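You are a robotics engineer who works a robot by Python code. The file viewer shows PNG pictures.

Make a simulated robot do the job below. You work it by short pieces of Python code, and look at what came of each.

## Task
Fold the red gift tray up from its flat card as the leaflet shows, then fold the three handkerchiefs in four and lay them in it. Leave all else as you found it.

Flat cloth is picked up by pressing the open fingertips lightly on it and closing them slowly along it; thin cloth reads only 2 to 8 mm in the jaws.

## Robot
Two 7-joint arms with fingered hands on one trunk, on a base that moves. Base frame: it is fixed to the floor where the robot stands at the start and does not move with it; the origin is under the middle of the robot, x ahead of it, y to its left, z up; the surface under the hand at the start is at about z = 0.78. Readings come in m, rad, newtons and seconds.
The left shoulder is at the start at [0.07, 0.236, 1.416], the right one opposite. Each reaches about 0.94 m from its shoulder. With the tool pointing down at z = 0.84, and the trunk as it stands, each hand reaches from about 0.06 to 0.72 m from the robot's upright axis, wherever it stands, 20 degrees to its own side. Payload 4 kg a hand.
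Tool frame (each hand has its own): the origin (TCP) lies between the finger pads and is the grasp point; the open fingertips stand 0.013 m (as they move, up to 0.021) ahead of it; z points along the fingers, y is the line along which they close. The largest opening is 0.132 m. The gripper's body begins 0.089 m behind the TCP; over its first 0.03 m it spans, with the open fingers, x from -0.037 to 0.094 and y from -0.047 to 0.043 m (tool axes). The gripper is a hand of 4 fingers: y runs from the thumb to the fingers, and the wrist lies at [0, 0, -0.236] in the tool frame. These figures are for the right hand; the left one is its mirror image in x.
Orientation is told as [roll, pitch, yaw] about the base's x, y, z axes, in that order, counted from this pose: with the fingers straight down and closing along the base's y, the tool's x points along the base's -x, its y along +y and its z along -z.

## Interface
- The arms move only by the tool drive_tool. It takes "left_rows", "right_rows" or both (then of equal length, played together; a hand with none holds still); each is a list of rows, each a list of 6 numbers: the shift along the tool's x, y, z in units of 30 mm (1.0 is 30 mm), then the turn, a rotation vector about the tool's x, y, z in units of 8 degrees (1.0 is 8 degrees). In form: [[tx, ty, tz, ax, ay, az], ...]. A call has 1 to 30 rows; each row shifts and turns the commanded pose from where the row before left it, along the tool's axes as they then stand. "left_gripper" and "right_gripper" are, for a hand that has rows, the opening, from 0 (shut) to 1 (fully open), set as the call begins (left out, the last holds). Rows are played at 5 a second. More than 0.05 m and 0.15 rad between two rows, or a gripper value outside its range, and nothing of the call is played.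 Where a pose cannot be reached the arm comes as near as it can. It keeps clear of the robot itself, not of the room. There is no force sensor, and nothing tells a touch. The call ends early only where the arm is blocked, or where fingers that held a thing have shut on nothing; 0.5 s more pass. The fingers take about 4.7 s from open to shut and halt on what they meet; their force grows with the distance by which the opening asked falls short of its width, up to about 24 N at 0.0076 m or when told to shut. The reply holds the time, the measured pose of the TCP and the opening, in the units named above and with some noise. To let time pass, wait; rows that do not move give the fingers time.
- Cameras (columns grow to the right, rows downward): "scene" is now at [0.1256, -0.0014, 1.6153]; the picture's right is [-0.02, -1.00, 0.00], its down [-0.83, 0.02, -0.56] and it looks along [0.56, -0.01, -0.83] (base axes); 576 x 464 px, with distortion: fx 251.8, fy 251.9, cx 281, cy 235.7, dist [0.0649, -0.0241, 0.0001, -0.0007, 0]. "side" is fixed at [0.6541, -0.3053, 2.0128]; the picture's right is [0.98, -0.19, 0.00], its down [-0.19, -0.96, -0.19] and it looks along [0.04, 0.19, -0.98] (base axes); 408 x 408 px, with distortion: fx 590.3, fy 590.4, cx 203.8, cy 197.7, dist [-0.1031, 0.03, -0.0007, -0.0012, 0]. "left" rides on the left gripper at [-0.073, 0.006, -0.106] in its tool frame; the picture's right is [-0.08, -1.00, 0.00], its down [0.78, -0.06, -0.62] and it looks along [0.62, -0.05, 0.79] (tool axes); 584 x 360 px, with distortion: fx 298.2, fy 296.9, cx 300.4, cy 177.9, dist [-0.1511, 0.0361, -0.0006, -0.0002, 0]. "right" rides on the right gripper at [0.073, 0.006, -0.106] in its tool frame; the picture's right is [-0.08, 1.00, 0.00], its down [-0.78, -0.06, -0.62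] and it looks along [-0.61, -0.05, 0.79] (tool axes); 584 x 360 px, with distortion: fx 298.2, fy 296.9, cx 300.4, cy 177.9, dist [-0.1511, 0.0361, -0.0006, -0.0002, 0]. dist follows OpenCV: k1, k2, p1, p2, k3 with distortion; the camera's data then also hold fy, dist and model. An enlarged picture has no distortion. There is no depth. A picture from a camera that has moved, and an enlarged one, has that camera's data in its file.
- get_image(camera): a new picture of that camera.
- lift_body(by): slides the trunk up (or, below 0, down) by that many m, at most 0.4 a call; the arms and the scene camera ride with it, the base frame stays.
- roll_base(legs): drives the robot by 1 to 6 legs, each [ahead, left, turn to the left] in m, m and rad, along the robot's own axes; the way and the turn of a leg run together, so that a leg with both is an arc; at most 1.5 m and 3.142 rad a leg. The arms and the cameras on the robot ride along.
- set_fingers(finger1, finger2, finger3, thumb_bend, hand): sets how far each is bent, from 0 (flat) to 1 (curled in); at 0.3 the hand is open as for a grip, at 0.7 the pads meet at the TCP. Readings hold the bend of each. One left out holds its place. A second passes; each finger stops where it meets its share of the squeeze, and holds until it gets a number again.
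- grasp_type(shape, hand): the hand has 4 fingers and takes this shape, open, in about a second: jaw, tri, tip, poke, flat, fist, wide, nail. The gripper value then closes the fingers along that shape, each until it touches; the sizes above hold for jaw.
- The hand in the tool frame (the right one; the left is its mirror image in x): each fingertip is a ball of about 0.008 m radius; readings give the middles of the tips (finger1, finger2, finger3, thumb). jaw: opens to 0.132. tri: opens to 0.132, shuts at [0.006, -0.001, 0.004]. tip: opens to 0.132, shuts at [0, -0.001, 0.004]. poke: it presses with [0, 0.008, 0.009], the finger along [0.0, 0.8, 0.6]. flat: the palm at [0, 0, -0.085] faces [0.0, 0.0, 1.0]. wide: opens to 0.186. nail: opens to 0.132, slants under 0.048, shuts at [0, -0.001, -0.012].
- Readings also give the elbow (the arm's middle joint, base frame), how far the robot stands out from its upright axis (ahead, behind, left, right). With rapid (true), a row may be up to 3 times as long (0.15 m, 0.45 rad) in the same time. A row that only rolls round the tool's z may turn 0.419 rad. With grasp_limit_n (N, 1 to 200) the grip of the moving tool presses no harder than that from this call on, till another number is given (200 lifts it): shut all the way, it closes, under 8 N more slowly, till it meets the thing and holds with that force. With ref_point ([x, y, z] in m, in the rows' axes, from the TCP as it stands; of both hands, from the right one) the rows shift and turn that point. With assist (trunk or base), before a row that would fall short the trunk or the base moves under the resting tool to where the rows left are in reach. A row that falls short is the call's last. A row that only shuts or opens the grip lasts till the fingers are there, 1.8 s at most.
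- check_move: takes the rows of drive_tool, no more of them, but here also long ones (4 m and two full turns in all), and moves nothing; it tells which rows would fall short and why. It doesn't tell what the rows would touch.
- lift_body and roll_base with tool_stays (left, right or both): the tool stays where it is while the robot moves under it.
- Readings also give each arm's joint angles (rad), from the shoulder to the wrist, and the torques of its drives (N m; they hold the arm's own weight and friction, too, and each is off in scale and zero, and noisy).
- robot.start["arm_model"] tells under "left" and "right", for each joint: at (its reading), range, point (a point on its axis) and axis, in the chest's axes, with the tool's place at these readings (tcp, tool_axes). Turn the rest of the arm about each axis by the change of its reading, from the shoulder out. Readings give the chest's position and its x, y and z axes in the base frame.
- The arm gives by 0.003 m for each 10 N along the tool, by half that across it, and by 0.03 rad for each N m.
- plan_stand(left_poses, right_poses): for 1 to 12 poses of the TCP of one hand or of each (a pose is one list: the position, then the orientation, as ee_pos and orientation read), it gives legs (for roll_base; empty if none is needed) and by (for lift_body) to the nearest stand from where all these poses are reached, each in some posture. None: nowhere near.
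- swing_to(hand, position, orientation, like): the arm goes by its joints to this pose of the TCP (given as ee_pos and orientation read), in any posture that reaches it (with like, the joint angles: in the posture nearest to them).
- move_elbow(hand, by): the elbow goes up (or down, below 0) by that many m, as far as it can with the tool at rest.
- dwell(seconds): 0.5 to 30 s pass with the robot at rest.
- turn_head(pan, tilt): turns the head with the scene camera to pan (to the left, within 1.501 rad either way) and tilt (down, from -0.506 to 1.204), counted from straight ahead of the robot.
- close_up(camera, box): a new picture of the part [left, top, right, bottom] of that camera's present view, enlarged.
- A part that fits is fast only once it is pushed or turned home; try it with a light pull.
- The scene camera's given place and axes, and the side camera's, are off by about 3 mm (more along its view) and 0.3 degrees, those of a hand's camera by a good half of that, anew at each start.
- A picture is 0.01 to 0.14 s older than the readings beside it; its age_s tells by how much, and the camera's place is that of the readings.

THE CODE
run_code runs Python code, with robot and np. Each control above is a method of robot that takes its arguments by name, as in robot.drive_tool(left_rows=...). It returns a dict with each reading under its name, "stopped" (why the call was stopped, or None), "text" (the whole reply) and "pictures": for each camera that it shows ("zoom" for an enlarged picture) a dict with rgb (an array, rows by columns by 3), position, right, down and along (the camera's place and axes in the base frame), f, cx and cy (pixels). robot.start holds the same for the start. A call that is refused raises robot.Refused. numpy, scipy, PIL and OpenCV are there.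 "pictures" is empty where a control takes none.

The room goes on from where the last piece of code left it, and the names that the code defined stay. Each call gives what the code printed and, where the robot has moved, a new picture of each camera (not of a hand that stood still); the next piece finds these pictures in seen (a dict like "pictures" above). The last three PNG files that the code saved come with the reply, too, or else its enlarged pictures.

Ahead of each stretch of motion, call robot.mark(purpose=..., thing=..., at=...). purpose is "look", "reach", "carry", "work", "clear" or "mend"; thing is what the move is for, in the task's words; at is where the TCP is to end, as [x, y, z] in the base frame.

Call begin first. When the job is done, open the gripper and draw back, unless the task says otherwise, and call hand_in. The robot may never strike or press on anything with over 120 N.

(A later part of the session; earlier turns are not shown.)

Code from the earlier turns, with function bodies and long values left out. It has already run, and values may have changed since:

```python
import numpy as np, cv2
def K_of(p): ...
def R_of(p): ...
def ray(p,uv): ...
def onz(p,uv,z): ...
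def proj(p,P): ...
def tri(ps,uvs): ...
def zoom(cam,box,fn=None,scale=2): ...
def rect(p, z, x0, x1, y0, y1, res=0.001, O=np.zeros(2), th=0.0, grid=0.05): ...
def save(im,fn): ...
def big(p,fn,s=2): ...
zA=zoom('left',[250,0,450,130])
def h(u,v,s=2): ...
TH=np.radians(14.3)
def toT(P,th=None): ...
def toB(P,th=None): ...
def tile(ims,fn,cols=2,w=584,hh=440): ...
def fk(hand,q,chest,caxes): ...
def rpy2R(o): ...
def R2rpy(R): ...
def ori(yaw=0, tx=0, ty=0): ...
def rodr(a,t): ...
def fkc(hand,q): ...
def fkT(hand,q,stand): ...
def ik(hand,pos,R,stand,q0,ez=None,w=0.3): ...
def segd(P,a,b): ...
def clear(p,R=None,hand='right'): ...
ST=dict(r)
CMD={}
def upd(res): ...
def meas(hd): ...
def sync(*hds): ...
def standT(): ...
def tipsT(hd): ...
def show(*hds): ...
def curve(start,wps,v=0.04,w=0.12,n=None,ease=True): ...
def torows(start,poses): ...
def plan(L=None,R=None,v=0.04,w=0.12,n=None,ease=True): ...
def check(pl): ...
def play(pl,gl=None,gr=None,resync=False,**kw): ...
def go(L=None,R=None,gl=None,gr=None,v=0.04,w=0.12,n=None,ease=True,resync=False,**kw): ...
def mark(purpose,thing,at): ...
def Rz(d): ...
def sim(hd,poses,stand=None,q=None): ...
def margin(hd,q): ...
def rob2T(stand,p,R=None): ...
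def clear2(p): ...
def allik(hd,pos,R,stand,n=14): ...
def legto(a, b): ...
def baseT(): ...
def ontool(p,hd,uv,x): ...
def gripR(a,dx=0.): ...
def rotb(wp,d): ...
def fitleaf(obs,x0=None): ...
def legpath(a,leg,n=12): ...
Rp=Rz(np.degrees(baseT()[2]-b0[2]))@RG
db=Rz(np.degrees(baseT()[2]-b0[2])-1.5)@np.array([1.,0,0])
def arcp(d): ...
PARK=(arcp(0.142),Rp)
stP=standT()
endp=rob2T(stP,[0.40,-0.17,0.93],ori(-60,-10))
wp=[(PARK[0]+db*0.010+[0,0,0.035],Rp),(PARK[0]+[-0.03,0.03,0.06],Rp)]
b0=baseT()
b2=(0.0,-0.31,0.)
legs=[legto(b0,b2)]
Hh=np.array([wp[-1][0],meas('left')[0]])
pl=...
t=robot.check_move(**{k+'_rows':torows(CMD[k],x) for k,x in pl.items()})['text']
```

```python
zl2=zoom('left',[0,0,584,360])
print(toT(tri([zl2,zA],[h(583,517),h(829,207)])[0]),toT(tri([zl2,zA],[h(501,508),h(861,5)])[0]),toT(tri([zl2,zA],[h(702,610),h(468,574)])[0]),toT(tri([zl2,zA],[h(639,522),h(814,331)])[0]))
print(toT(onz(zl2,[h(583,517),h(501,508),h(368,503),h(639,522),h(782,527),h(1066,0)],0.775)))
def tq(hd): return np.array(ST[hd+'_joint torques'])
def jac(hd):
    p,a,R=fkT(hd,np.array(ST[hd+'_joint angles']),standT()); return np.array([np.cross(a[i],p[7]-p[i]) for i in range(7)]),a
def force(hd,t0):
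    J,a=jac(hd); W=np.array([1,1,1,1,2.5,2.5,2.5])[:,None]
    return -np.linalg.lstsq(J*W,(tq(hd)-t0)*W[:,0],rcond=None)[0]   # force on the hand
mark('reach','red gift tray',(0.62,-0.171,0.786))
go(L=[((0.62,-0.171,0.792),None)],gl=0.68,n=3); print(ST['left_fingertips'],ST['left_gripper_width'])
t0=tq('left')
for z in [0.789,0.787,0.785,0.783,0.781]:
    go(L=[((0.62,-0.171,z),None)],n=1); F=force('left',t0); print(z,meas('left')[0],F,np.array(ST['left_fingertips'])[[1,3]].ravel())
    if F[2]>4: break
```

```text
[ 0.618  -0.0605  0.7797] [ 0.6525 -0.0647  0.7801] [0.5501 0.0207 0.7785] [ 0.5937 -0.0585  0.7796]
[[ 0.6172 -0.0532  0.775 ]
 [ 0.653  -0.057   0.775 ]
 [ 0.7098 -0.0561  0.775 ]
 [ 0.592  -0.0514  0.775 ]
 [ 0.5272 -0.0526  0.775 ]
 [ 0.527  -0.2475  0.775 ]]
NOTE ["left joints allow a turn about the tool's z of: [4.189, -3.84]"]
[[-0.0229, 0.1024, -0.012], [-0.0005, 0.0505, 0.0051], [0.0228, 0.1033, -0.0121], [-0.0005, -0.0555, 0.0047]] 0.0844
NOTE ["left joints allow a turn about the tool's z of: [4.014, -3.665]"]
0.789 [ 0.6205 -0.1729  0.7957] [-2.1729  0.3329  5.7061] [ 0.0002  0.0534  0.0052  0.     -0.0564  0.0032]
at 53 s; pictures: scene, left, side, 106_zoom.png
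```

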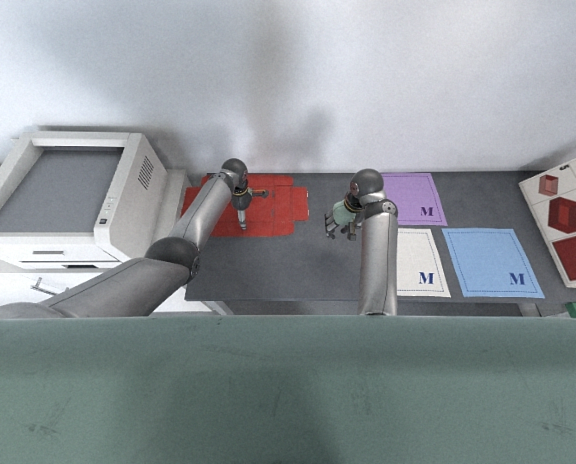

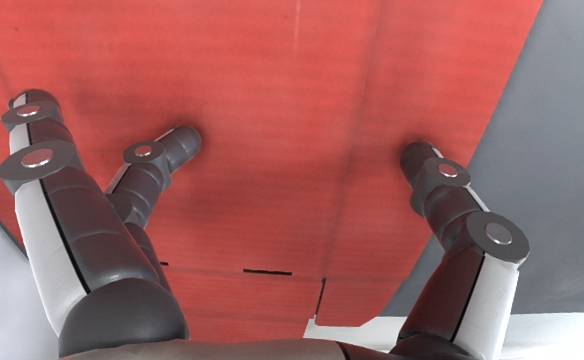

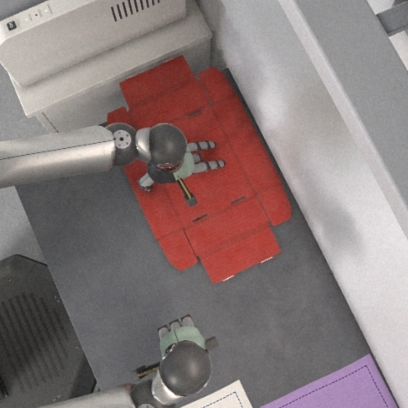

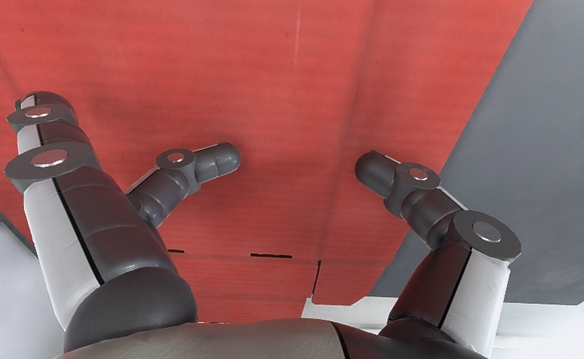

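```python
show('left'); print(force('left',np.array([13.69,-1.84,1.02,10.61,-0.02,0.24,-0.15])),t0,force('left',t0)); print(ST['chest axes'],ST['chest position'],ST['robot x, y, heading'],ST['left_orientation'])
tile([zoom('left',[130,100,250,190])['rgb'],zoom('left',[370,115,490,205])['rgb'],zoom('scene',[215,180,275,240])['rgb'],zoom('side',[130,120,230,210])['rgb']],'c.png')
```

```text
t 52.8 stopped None stand [-0.006 -0.316  1.417 -0.001]
left T [ 0.6205 -0.1729  0.7957] d [ 0.5 -1.9  6.7] dR [ 0.2 -0.5  0.1] z [ 0.01  0.   -1.  ] y [1.   0.   0.01] w 0.0902 nail
   q [ 0.61 -0.05 -0.18  0.72 -0.22 -1.31  0.4 ] tq [10.05 -0.63  0.88  6.73  0.1   0.92 -0.15] elb [ 0.29 -0.1   1.15]
[-3.3574 -0.2337 11.4535] [11.42 -0.81  0.26  8.74  0.11  0.43 -0.07] [-2.1729  0.3329  5.7061]
[[0.9684, 0.2493, -0.0012], [-0.2493, 0.9684, 0.0003], [0.0012, 0.0, 1.0]] [0.0724, -0.3076, 1.4167] [0.0698, -0.3146, 0.249] [0.009, 0.003, -1.32]
at 53 s; pictures: c.png
```

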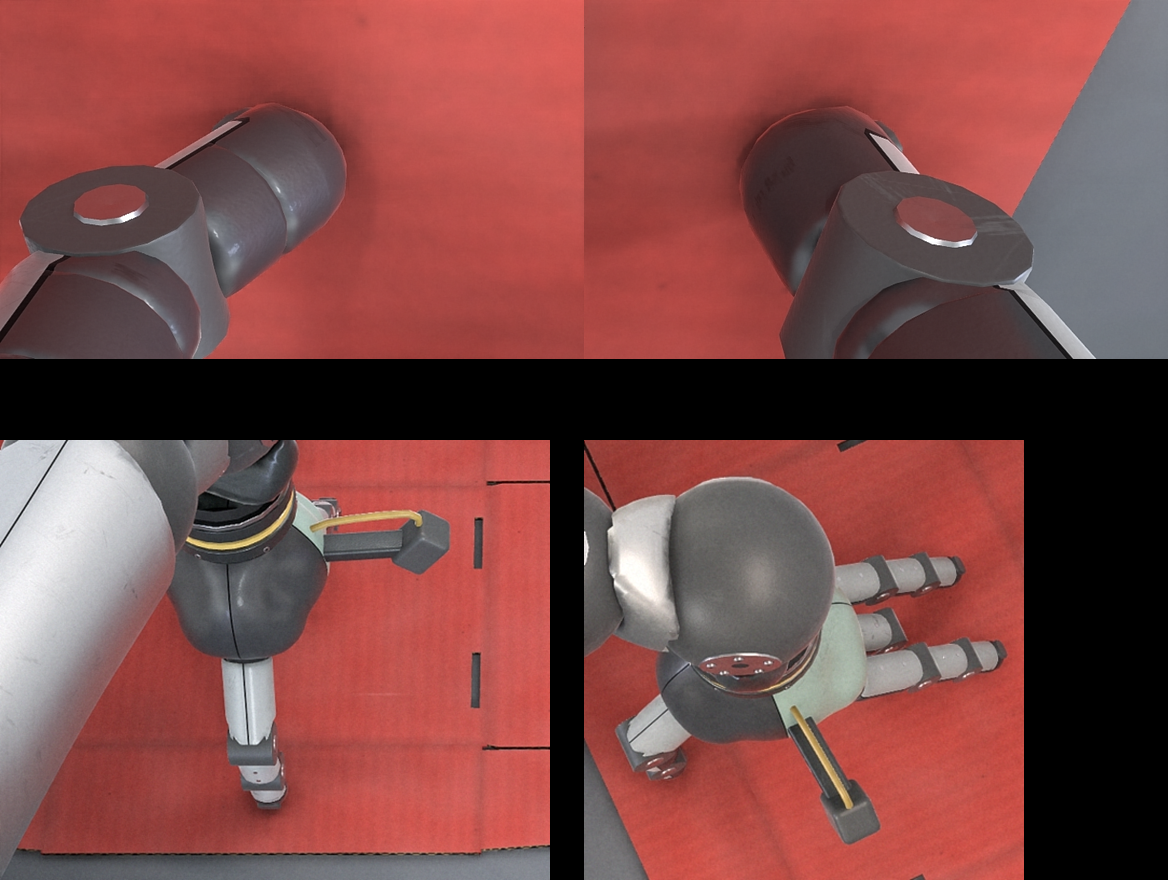

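```python
_play=play
def play(pl,gl=None,gr=None,resync=False,**kw):
    N=len(next(iter(pl.values())))
    for a in range(0,N,30):
        k2=dict(kw)
        for k,x in pl.items(): k2[k+'_rows']=torows(CMD[k],x[a:a+30])
        if a==0:
            if gl is not None: k2['left_gripper']=float(gl)
            if gr is not None: k2['right_gripper']=float(gr)
        res=upd(robot.drive_tool(**k2))
        for k,x in pl.items(): CMD[k]=x[a:a+30][-1]
        if res['stopped']:
            print('STOPPED',res['stopped']); sync(*pl.keys()); return res
    extra=[l for l in res['text'].split('\n') if not any(l.startswith(s) for s in('clock','left_','right_','trunk','robot x','stands','chest','head','left joints allow','right joints allow'))]
    if extra: print('NOTE',extra)
    if resync: sync(*pl.keys())
    return res
def ok(pl):
    t=robot.check_move(**{k+'_rows':torows(CMD[k],x)[:30] for k,x in pl.items()})['text']
    if 'fall short' in t: print('\n'.join(l for l in t.split('\n') if 'fingertips' not in l)); return False
    return True
mark('carry','red gift tray',(0.424,-0.30,0.792))
go(L=[((0.565,-0.205,0.792),None)],v=0.02); show('left')
```

```text
t 54.3 stopped None stand [-0.005 -0.316  1.417 -0.001]
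left T [ 0.5634 -0.2073  0.796 ] d [-1.6 -2.3  4. ] dR [ 0.3 -0.3  0. ] z [ 0.    0.01 -1.  ] y [1. 0. 0.] w 0.0803 nail
   q [ 0.4  -0.06 -0.24  1.04 -0.22 -1.44  0.46] tq [10.02 -1.96  0.67  9.29  0.21  0.4  -0.08] elb [ 0.22 -0.11  1.11]
at 54 s; pictures: scene, left, side
```

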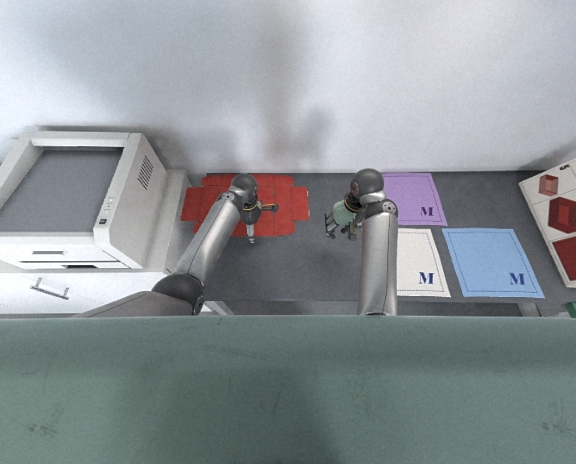

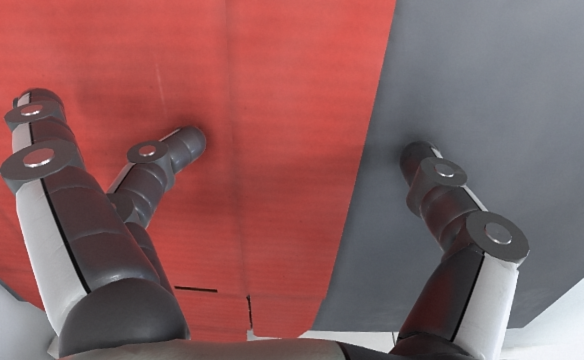

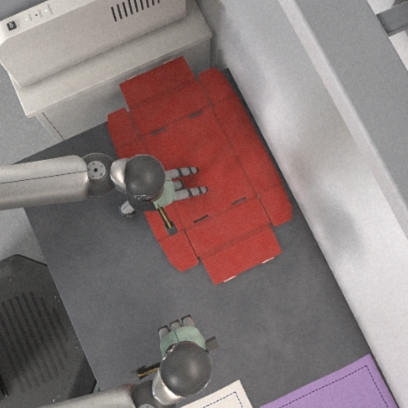

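```python
mark('mend','red gift tray',(0.625,-0.171,0.79))
pl=plan(L=[((0.575,-0.2,0.808),None),((0.622,-0.173,0.808),None),((0.625,-0.171,0.80),None)],v=0.012)
if ok(pl):
    play(pl,gl=1.0); show('left'); t0=tq('left'); print(ST['left_fingertips'])
    go(L=[((0.625,-0.171,0.788),None)],n=2); show('left'); print(force('left',t0))
    mark('carry','red gift tray',(0.429,-0.30,0.789))
    go(L=[((0.603,-0.186,0.789),None)],n=2); show('left'); print(force('left',t0))
```

```text
t 56.5 stopped None stand [-0.003 -0.316  1.416 -0.001]
left T [ 0.6246 -0.1725  0.8013] d [-0.4 -1.5  1.3] dR [0.2 0.1 0.1] z [-0.  0. -1.] y [ 1.  0. -0.] w 0.1319 nail
   q [ 0.62 -0.06 -0.17  0.73 -0.22 -1.34  0.39] tq [13.25 -1.5   0.5  11.16  0.    0.22 -0.06] elb [ 0.29 -0.1   1.15]
[[-0.0233, 0.1029, -0.0126], [0.0001, 0.0731, 0.0053], [0.0226, 0.1032, -0.0126], [0.0001, -0.0756, 0.0037]]
t 57.3 stopped None stand [-0.005 -0.316  1.417 -0.001]
left T [ 0.6255 -0.1724  0.7934] d [ 0.5 -1.4  5.4] dR [ 0.3 -0.2  0.1] z [ 0.    0.01 -1.  ] y [1. 0. 0.] w 0.1319 nail
   q [ 0.64 -0.06 -0.18  0.66 -0.2  -1.29  0.38] tq [11.09 -2.19  0.99  6.91  0.09  0.41 -0.19] elb [ 0.29 -0.11  1.16]
[-0.6891  0.8883  6.8355]
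t 58.1 stopped None stand [-0.004 -0.316  1.417 -0.001]
left T [ 0.6042 -0.187   0.7932] d [ 1.2 -1.   4.2] dR [0.3 0.1 0.1] z [-0.  0. -1.] y [ 1.  0. -0.] w 0.1305 nail
   q [ 0.55 -0.06 -0.2   0.81 -0.21 -1.36  0.41] tq [11.08 -3.27  0.67  8.09 -0.17  0.33 -0.07] elb [ 0.27 -0.11  1.14]
[0.2133 2.2732 5.2354]
at 58 s; pictures: scene, left, side
```

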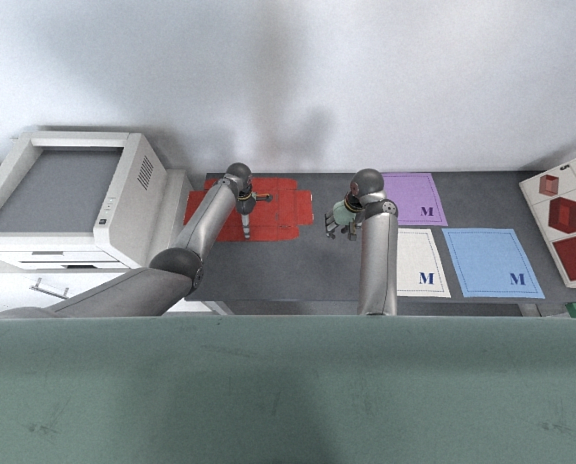

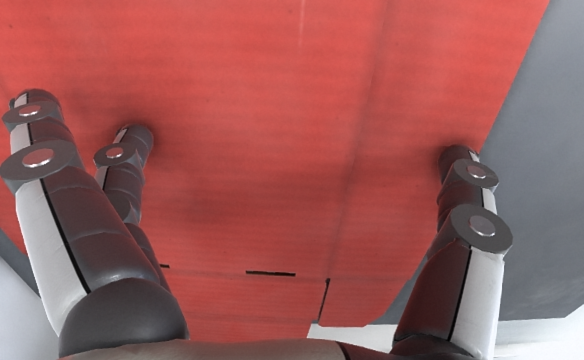

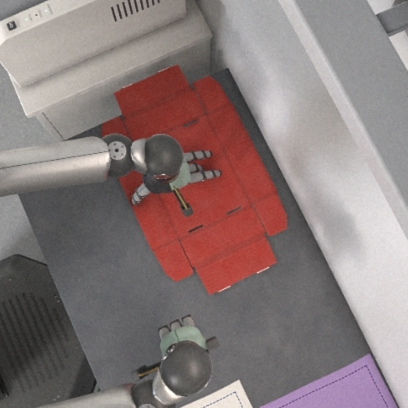

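```python
pl=plan(L=[((0.432,-0.30,0.790),None)],v=0.025)
if ok(pl):
    play(pl); show()
    zs_=zoom('scene',[190,190,380,310]); zd_=zoom('side',[40,110,340,408])
    save(rect(zd_,0.775,0.30,0.68,-0.60,0.0,0.0005,th=TH,grid=0.05),'a.png')
    save(rect(zs_,0.775,0.30,0.68,-0.60,0.0,0.0005,th=TH,grid=0.05),'b.png')
```

```text
t 60.6 stopped None stand [-0.004 -0.316  1.417 -0.001]
left T [ 0.4328 -0.3016  0.7933] d [ 0.8 -1.6  3.3] dR [ 0.3 -0.  -0. ] z [ 0.  0. -1.] y [ 1. -0.  0.] w 0.1311 nail
   q [ 0.11 -0.06 -0.53  1.41 -0.09 -1.53  0.62] tq [ 5.25 -4.87 -0.08  9.23 -0.11  0.33 -0.08] elb [ 0.13 -0.11  1.08]
right T [ 0.501  -0.5006  0.8801] d [ 1.  -0.6  0.1] dR [ 0.2 -0.2 -0.2] z [ 0.    0.09 -1.  ] y [0.   1.   0.09] w 0.0203 jaw
   q [ 0.17 -0.18  0.21  1.61 -0.58 -1.78 -1.18] tq [12.49 -2.   -2.26  7.54  0.    0.01  0.01] elb [ 0.15 -0.5   1.08]
at 61 s; pictures: scene, left, side, a.png, b.png
```

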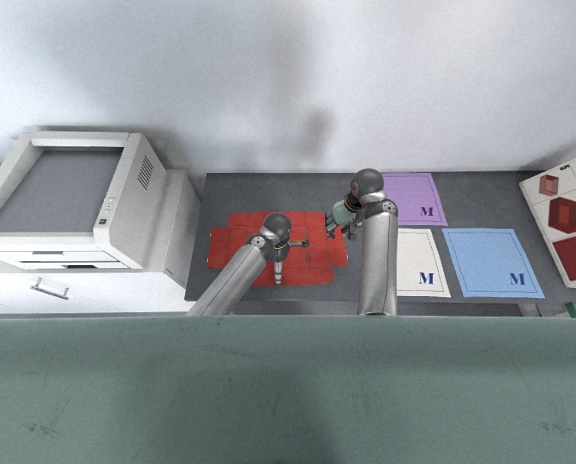

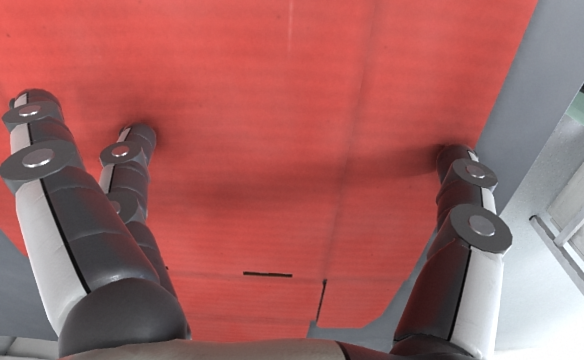

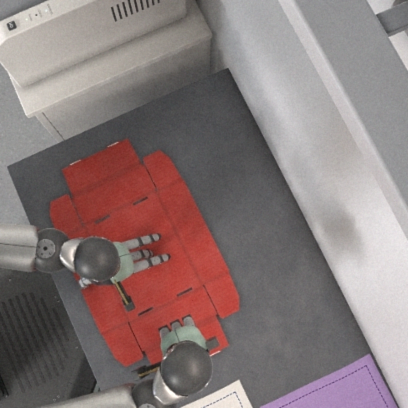

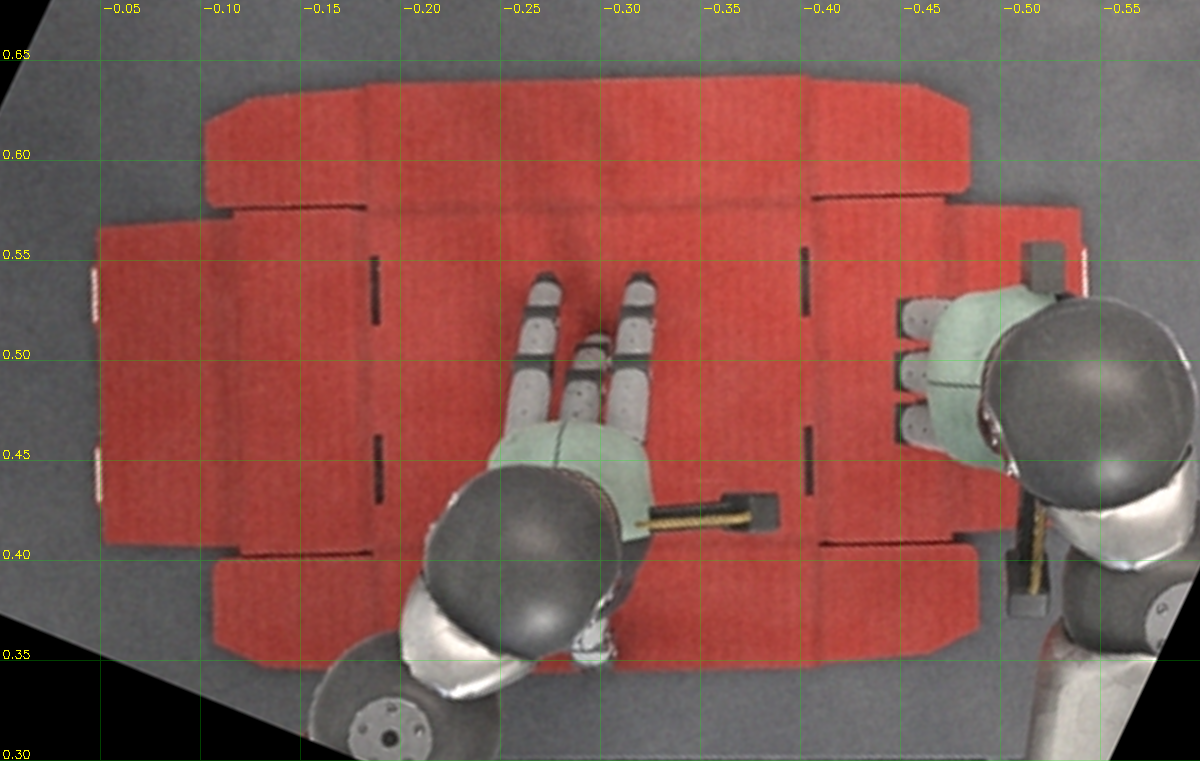

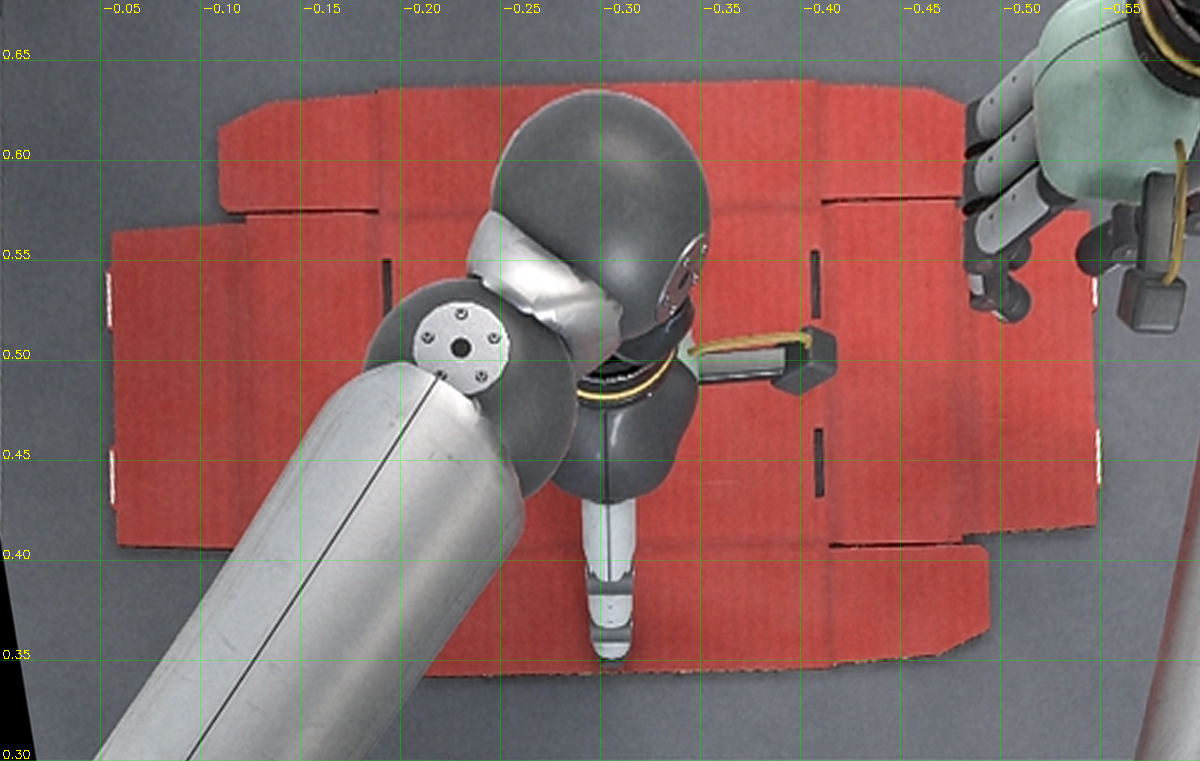

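```python
ZC=0.780
pl=plan(L=[((0.425,-0.29,0.815),None),((0.36,-0.23,0.81),ori(-90,-12)),((0.348,-0.222,0.795),ori(-90,-14))],
        R=[((0.505,-0.44,0.86),ori(0,0,-3)),((0.505,-0.375,0.82),ori(0)),((0.505,-0.372,0.803),ori(0))],n=15)
if ok(pl):
    mark('reach','red gift tray',(0.348,-0.222,0.785))
    play(pl,gl=0.27); show(); print(ST['left_fingertips'],ST['left_bend'])
    zl2=zoom('left',[150,60,480,260]); big(zl2,'a.png')
    tile([zoom('left',[300,110,420,200])['rgb'],zoom('right',[440,20,584,140])['rgb'],zoom('scene',[225,255,285,310])['rgb'],zoom('side',[40,210,120,290])['rgb']],'c.png')
```

```text
t 64.7 stopped None stand [-0.004 -0.315  1.417 -0.001]
left T [ 0.3478 -0.2248  0.7953] d [-0.2 -2.8  0.3] dR [0.2 0.  0. ] z [ 0.24  0.   -0.97] y [ 0.97 -0.    0.24] w 0.0362 nail
   q [-0.11  0.4  -0.8   1.85  0.   -1.32  0.87] tq [ 3.02 -0.03  2.89 11.39  0.16  0.35 -0.2 ] elb [0.05 0.03 1.09]
right T [ 0.5059 -0.3723  0.8031] d [ 0.9 -0.3  0.1] dR [ 0.1  0.2 -0.2] z [-0.  0. -1.] y [0. 1. 0.] w 0.0203 jaw
   q [ 0.27 -0.07 -0.32  1.24 -0.41 -1.51 -0.82] tq [13.25 -5.43 -0.12  7.76  0.01 -0.01 -0.01] elb [ 0.18 -0.52  1.09]
[[-0.0222, 0.103, -0.013], [0.0, 0.0258, -0.0108], [0.0233, 0.1025, -0.0128], [0.0003, -0.0278, -0.0137]] [0.01, 0.64, 0.01, 0.46]
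at 65 s; pictures: scene, right, left, side, a.png, c.png
```

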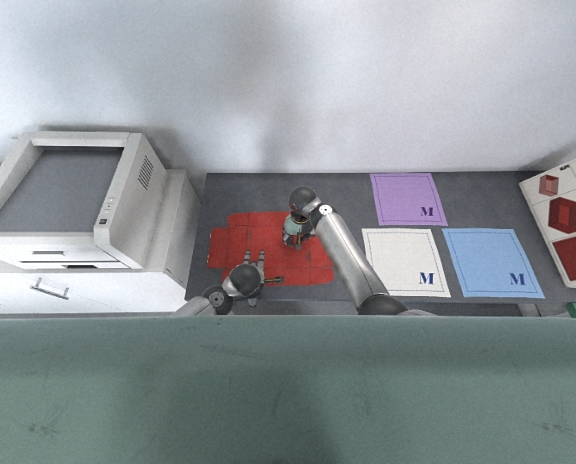

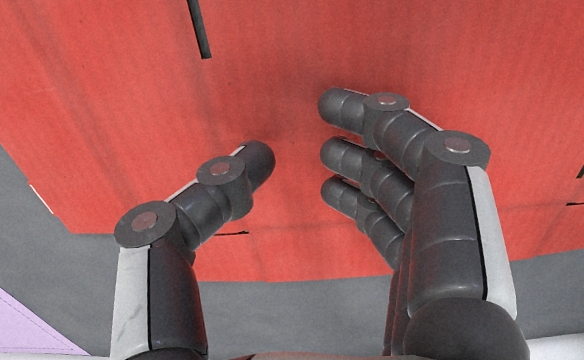

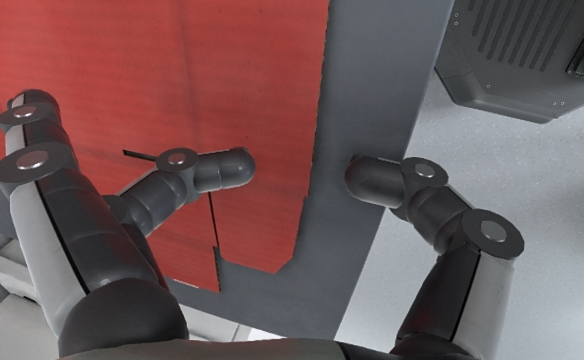

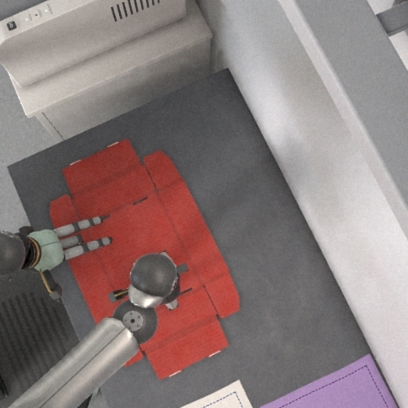

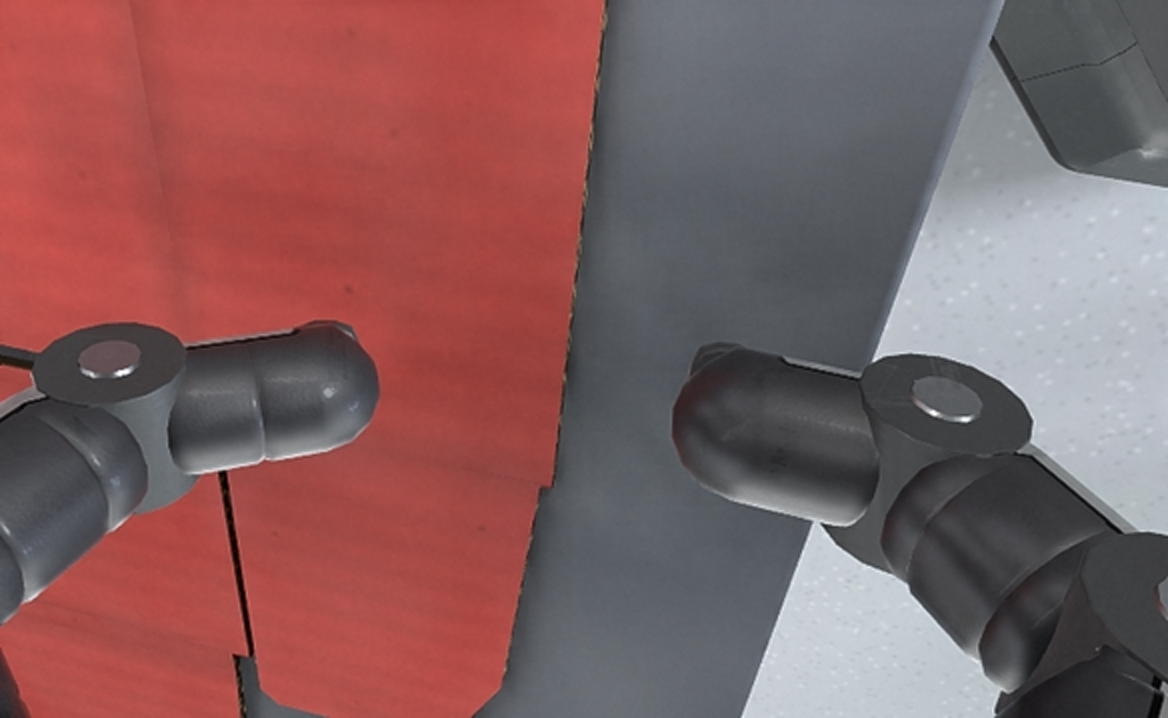

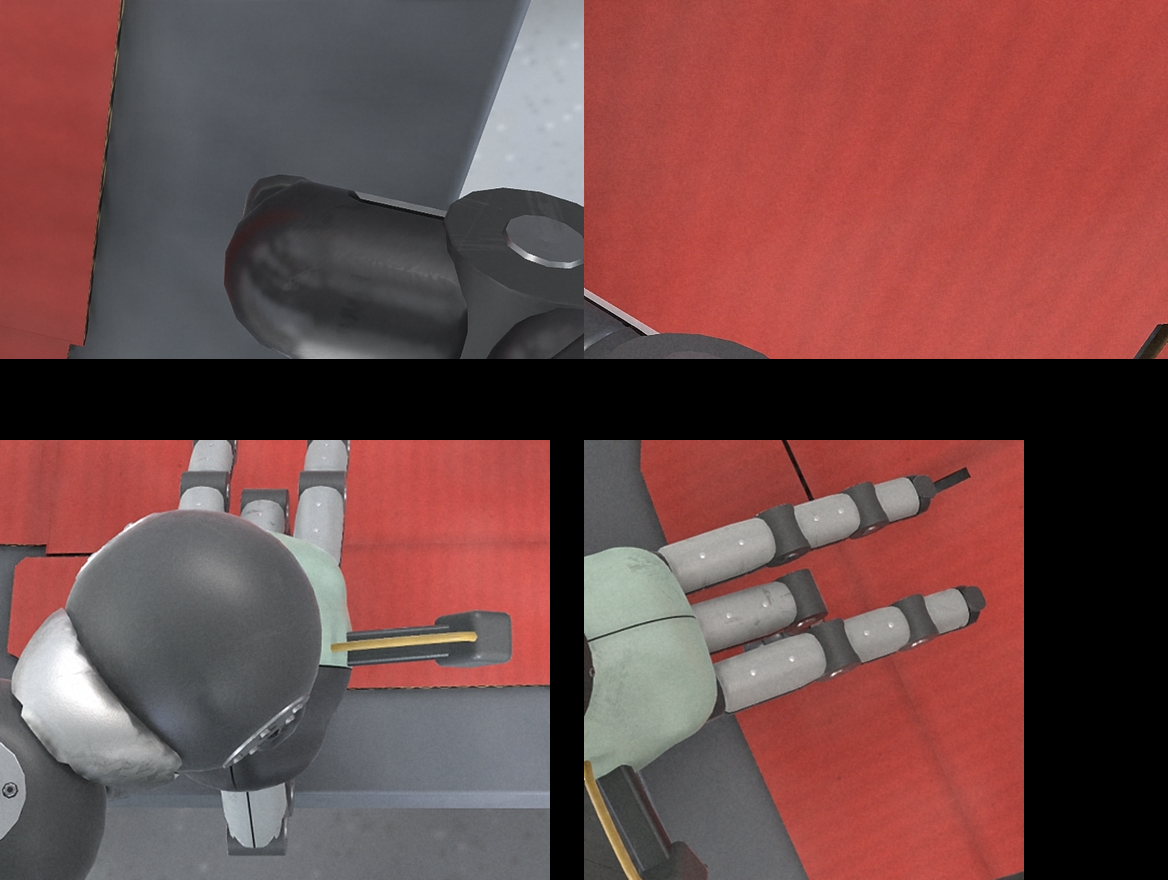

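```python
print('thumb DIP',ontool(zl2,'left',[h(945,399)],-0.012),'PIP',ontool(seen['left'],'left',[[493,229]],-0.013))
print('f2 DIP',ontool(zl2,'left',[h(108,359)],-0.011))
print('thumb nail corner',ontool(zl2,'left',[h(701,348),h(692,372)],-0.005),ontool(zl2,'left',[h(692,372)],0.0),'ball front',ontool(zl2,'left',[h(672,418)],0))
print('f2 nail',ontool(zl2,'left',[h(350,325)],-0.005))
print('edge',toT(onz(zl2,[h(603,5),h(571,300),h(553,485),h(128,5),h(186,320)],0.780)))
print('table edge',toT(onz(zl2,[h(1000,5),h(745,712)],0.778)))
print(tipsT('left'))
```

```text
thumb DIP [[-0.012  -0.0447 -0.0193]] PIP [[-0.013  -0.0572 -0.0496]]
f2 DIP [[-0.011   0.0461 -0.0203]]
thumb nail corner [[-0.005  -0.0213 -0.0013]
 [-0.005  -0.0194 -0.0069]] [[ 0.     -0.0213  0.0005]] ball front [[ 0.     -0.0174 -0.01  ]]
f2 nail [[-0.005   0.0235 -0.0013]]
edge [[ 0.3463 -0.2663  0.78  ]
 [ 0.3459 -0.2262  0.78  ]
 [ 0.3452 -0.1911  0.78  ]
 [ 0.4093 -0.2575  0.78  ]
 [ 0.4083 -0.2088  0.78  ]]
table edge [[ 0.3032 -0.2718  0.778 ]
 [ 0.3037 -0.1438  0.778 ]]
[[ 0.4446 -0.2471  0.8327]
 [ 0.3702 -0.2248  0.812 ]
 [ 0.4441 -0.2016  0.8326]
 [ 0.3175 -0.2245  0.8019]]
at 65 s; pictures: none, as the robot has not moved
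```

```python
def dz(hd): return meas(hd)[0][2]-CMD[hd][0][2]
def touch(hd,z0,zmin,step=0.002,thr=0.0018,**kw):
    p=CMD[hd][0].copy(); d0=dz(hd); z=z0
    while z>=zmin:
        go(**{hd[0].upper():[((p[0],p[1],z),None)]},n=1,**kw)
        if dz(hd)-d0>thr: break
        z-=step
    return meas(hd)[0][2],dz(hd)-d0
mark('work','red gift tray',(0.359,-0.222,0.777))
tr0=tq('right'); tl0=tq('left')
go(L=[((0.358,-0.222,0.781),ori(-90,-7))],R=[((0.505,-0.372,0.791),None)],n=4); show()
print(force('right',tr0),force('left',tl0))
```

```text
t 66.6 stopped None stand [-0.005 -0.315  1.417 -0.001]
left T [ 0.3585 -0.2239  0.7817] d [ 0.5 -1.9  0.7] dR [-0.1  0.2  0. ] z [ 0.12 -0.   -0.99] y [0.99 0.   0.12] w 0.0362 nail
   q [-0.15  0.21 -0.55  1.74 -0.17 -1.4   0.75] tq [ 3.74 -1.53  1.78 11.45  0.02  0.23 -0.16] elb [ 0.04 -0.02  1.07]
right T [ 0.5064 -0.3719  0.7927] d [1.4 0.1 1.7] dR [ 0.   0.1 -0.2] z [-0.  0. -1.] y [0. 1. 0.] w 0.0203 jaw
   q [ 0.28 -0.06 -0.34  1.2  -0.4  -1.48 -0.82] tq [12.41 -3.87 -0.04  6.65  0.16  0.08  0.04] elb [ 0.19 -0.52  1.09]
[-1.4074  0.9748  3.9845] [ 0.8311  1.4744 -1.6108]
at 67 s; pictures: scene, right, left, side
```

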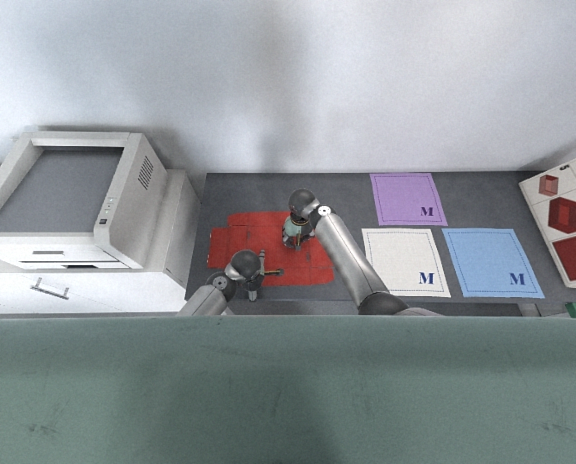

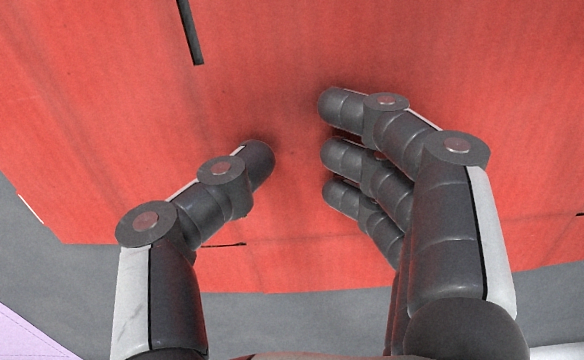

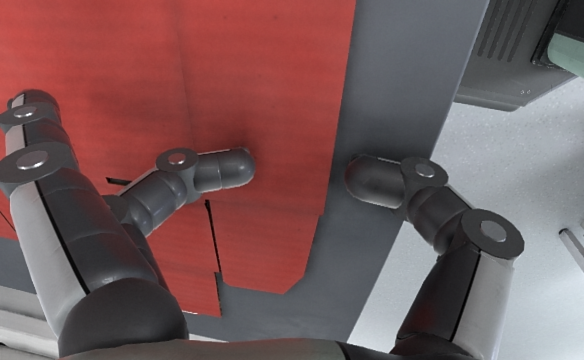

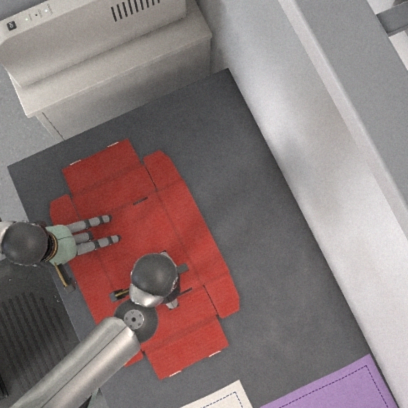

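```python
go(L=[((0.358,-0.222,0.7755),None)],R=[((0.505,-0.372,0.787),None)],n=2); show()
print(force('right',tr0),force('left',tl0), ST['left_fingertips'])
if dz('left')>0.0017:
    go(L=[((0.371,-0.222,0.7755),None)],n=4); show('left'); print(force('left',tl0), ST['left_fingertips'])
big(zoom('left',[250,100,430,220]),'a.png')
```

```text
t 67.5 stopped None stand [-0.007 -0.315  1.417 -0.001]
left T [ 0.3571 -0.2239  0.7783] d [-0.9 -1.9  2.8] dR [-0.1  0.3  0. ] z [ 0.12 -0.   -0.99] y [0.99 0.   0.12] w 0.0365 nail
   q [-0.15  0.21 -0.55  1.73 -0.17 -1.39  0.75] tq [ 3.16 -1.27  2.1   9.43  0.08  0.33 -0.21] elb [ 0.04 -0.02  1.07]
right T [ 0.5065 -0.3719  0.7926] d [1.5 0.1 5.6] dR [-0.2  0.1 -0.3] z [-0. -0. -1.] y [ 0.01  1.   -0.  ] w 0.0203 jaw
   q [ 0.29 -0.06 -0.35  1.19 -0.4  -1.47 -0.82] tq [10.18 -3.13  0.77  3.64  0.13  0.51 -0.09] elb [ 0.19 -0.52  1.09]
[-3.5958  0.3303 12.7085] [-0.7685  1.7365  4.2048] [[-0.0222, 0.103, -0.013], [0.0, 0.0258, -0.0108], [0.0233, 0.1025, -0.0128], [0.0005, -0.0264, -0.0126]]
t 68.8 stopped None stand [-0.008 -0.315  1.417 -0.001]
left T [ 0.3685 -0.2241  0.7794] d [-2.5 -2.1  3.9] dR [-0.   0.7  0. ] z [ 0.11  0.   -0.99] y [0.99 0.   0.11] w 0.0365 nail
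   q [-0.13  0.18 -0.52  1.7  -0.19 -1.4   0.73] tq [ 4.56 -1.34  2.72  8.51  0.29  1.15 -0.12] elb [ 0.04 -0.03  1.07]
[-5.3265  2.778   9.4341] [[-0.0222, 0.103, -0.013], [0.0, 0.0258, -0.0108], [0.0233, 0.1025, -0.0128], [-0.0001, -0.0288, -0.0108]]
at 69 s; pictures: scene, left, side, a.png
```

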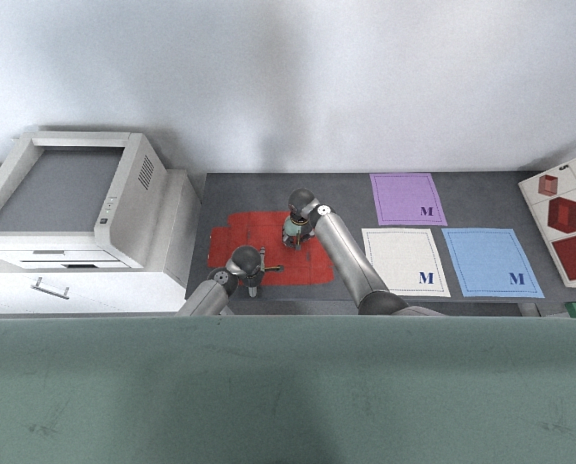

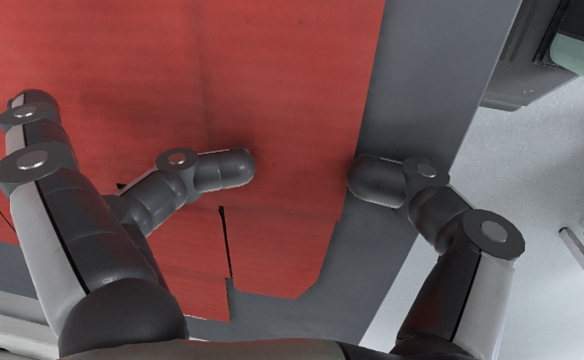

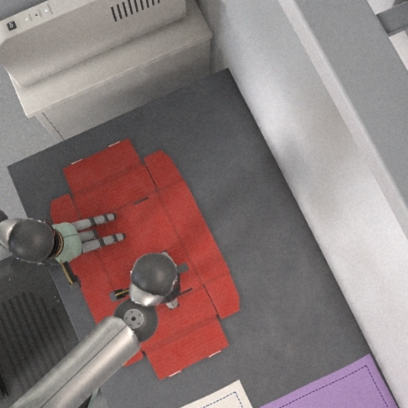

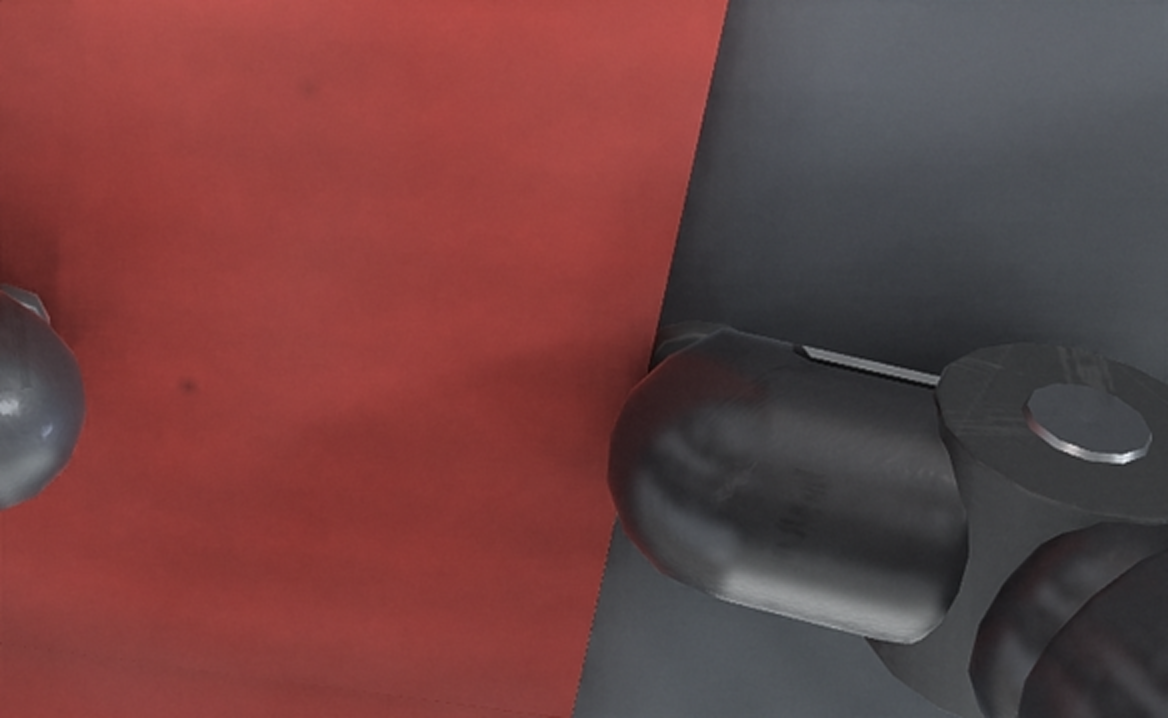

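```python
def arcN(th,b=0.0035): 
    t=np.radians(th); return (0.3685+0.062*(1-np.cos(t))+b*np.cos(t),-0.222,0.7785+0.062*np.sin(t)-b*np.sin(t))
mark('work','red gift tray',arcN(25))
go(L=[(arcN(a),None) for a in (3,8,16,25)],n=6); show('left'); print(force('left',tl0), ST['left_fingertips'])
big(zoom('left',[200,60,470,260]),'a.png')
big(zoom('scene',[200,200,350,310]),'b.png')
```

```text
t 70.5 stopped None stand [-0.006 -0.315  1.417 -0.001]
left T [ 0.3776 -0.2239  0.8042] d [ 0.1 -1.9  1. ] dR [-0.1  0.1  0. ] z [ 0.12 -0.   -0.99] y [0.99 0.   0.12] w 0.0351 nail
   q [-0.13  0.17 -0.5   1.77 -0.2  -1.46  0.71] tq [ 3.76 -2.29  0.85 10.97  0.15  0.23 -0.04] elb [ 0.04 -0.04  1.07]
[ 1.1012  2.7027 -0.9736] [[-0.0222, 0.103, -0.013], [0.0, 0.0258, -0.0108], [0.0233, 0.1025, -0.0128], [-0.0003, -0.0267, -0.0118]]
at 70 s; pictures: scene, left, side, a.png, b.png
```

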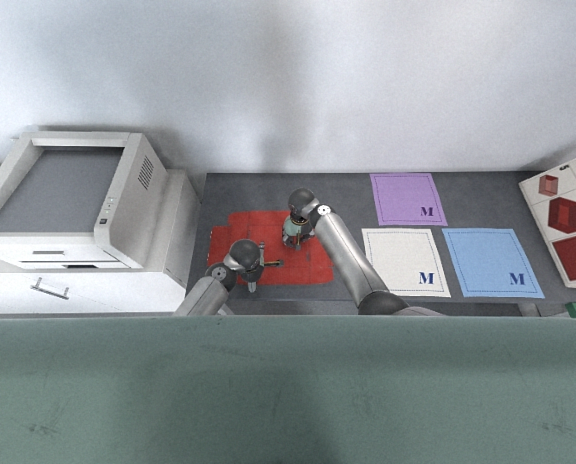

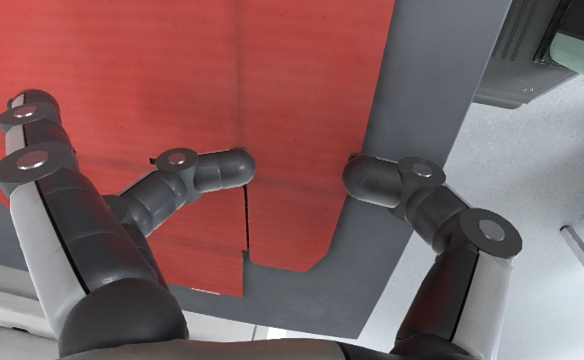

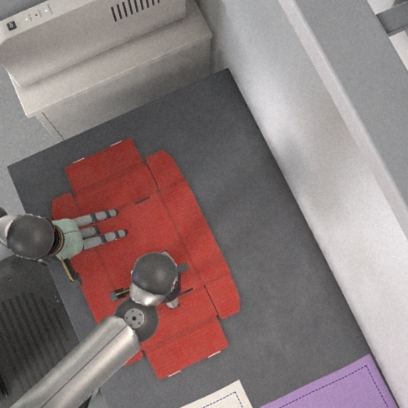

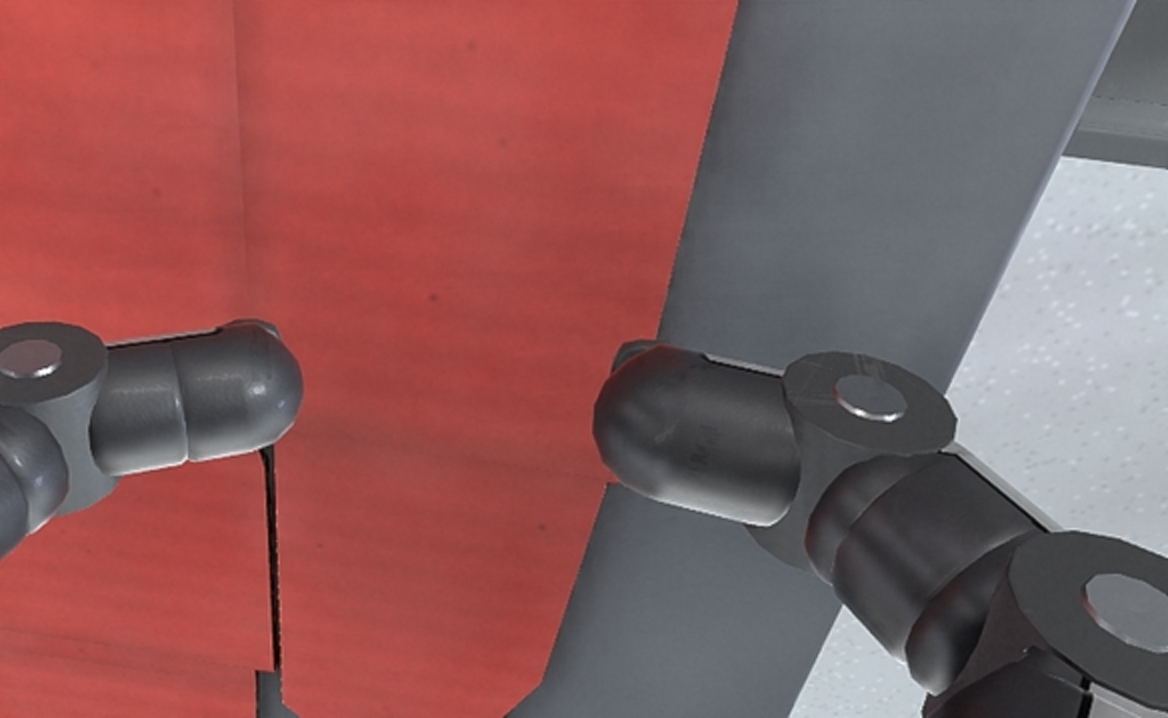

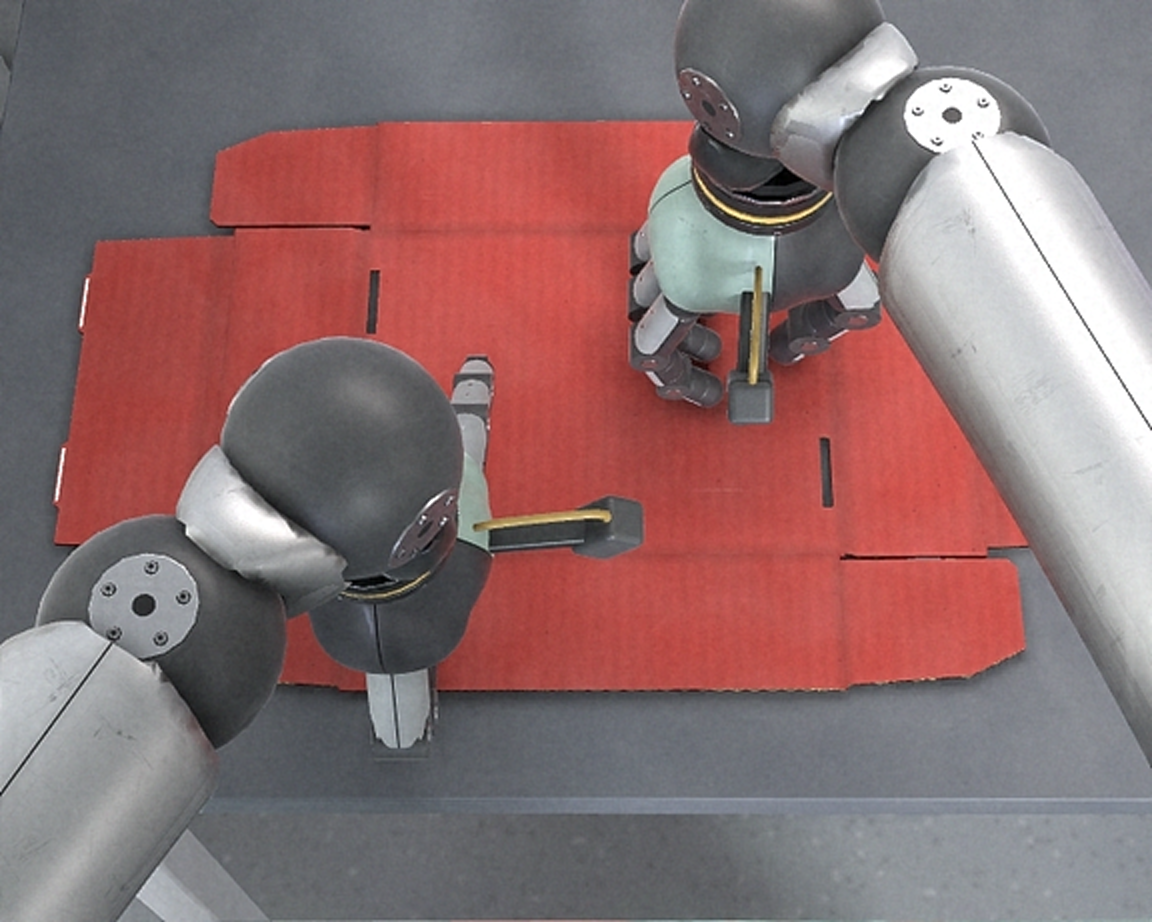

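```python
zl2=zoom('left',[200,60,470,290]); zs_=zoom('scene',[200,200,350,310]); zd_=zoom('side',[40,170,120,250]); zd2=zoom('side',[90,300,170,380])
big(zl2,'a.png'); big(zd_,'b.png'); big(zd2,'c.png')
```

```text
at 70 s; pictures: a.png, b.png, c.png
```

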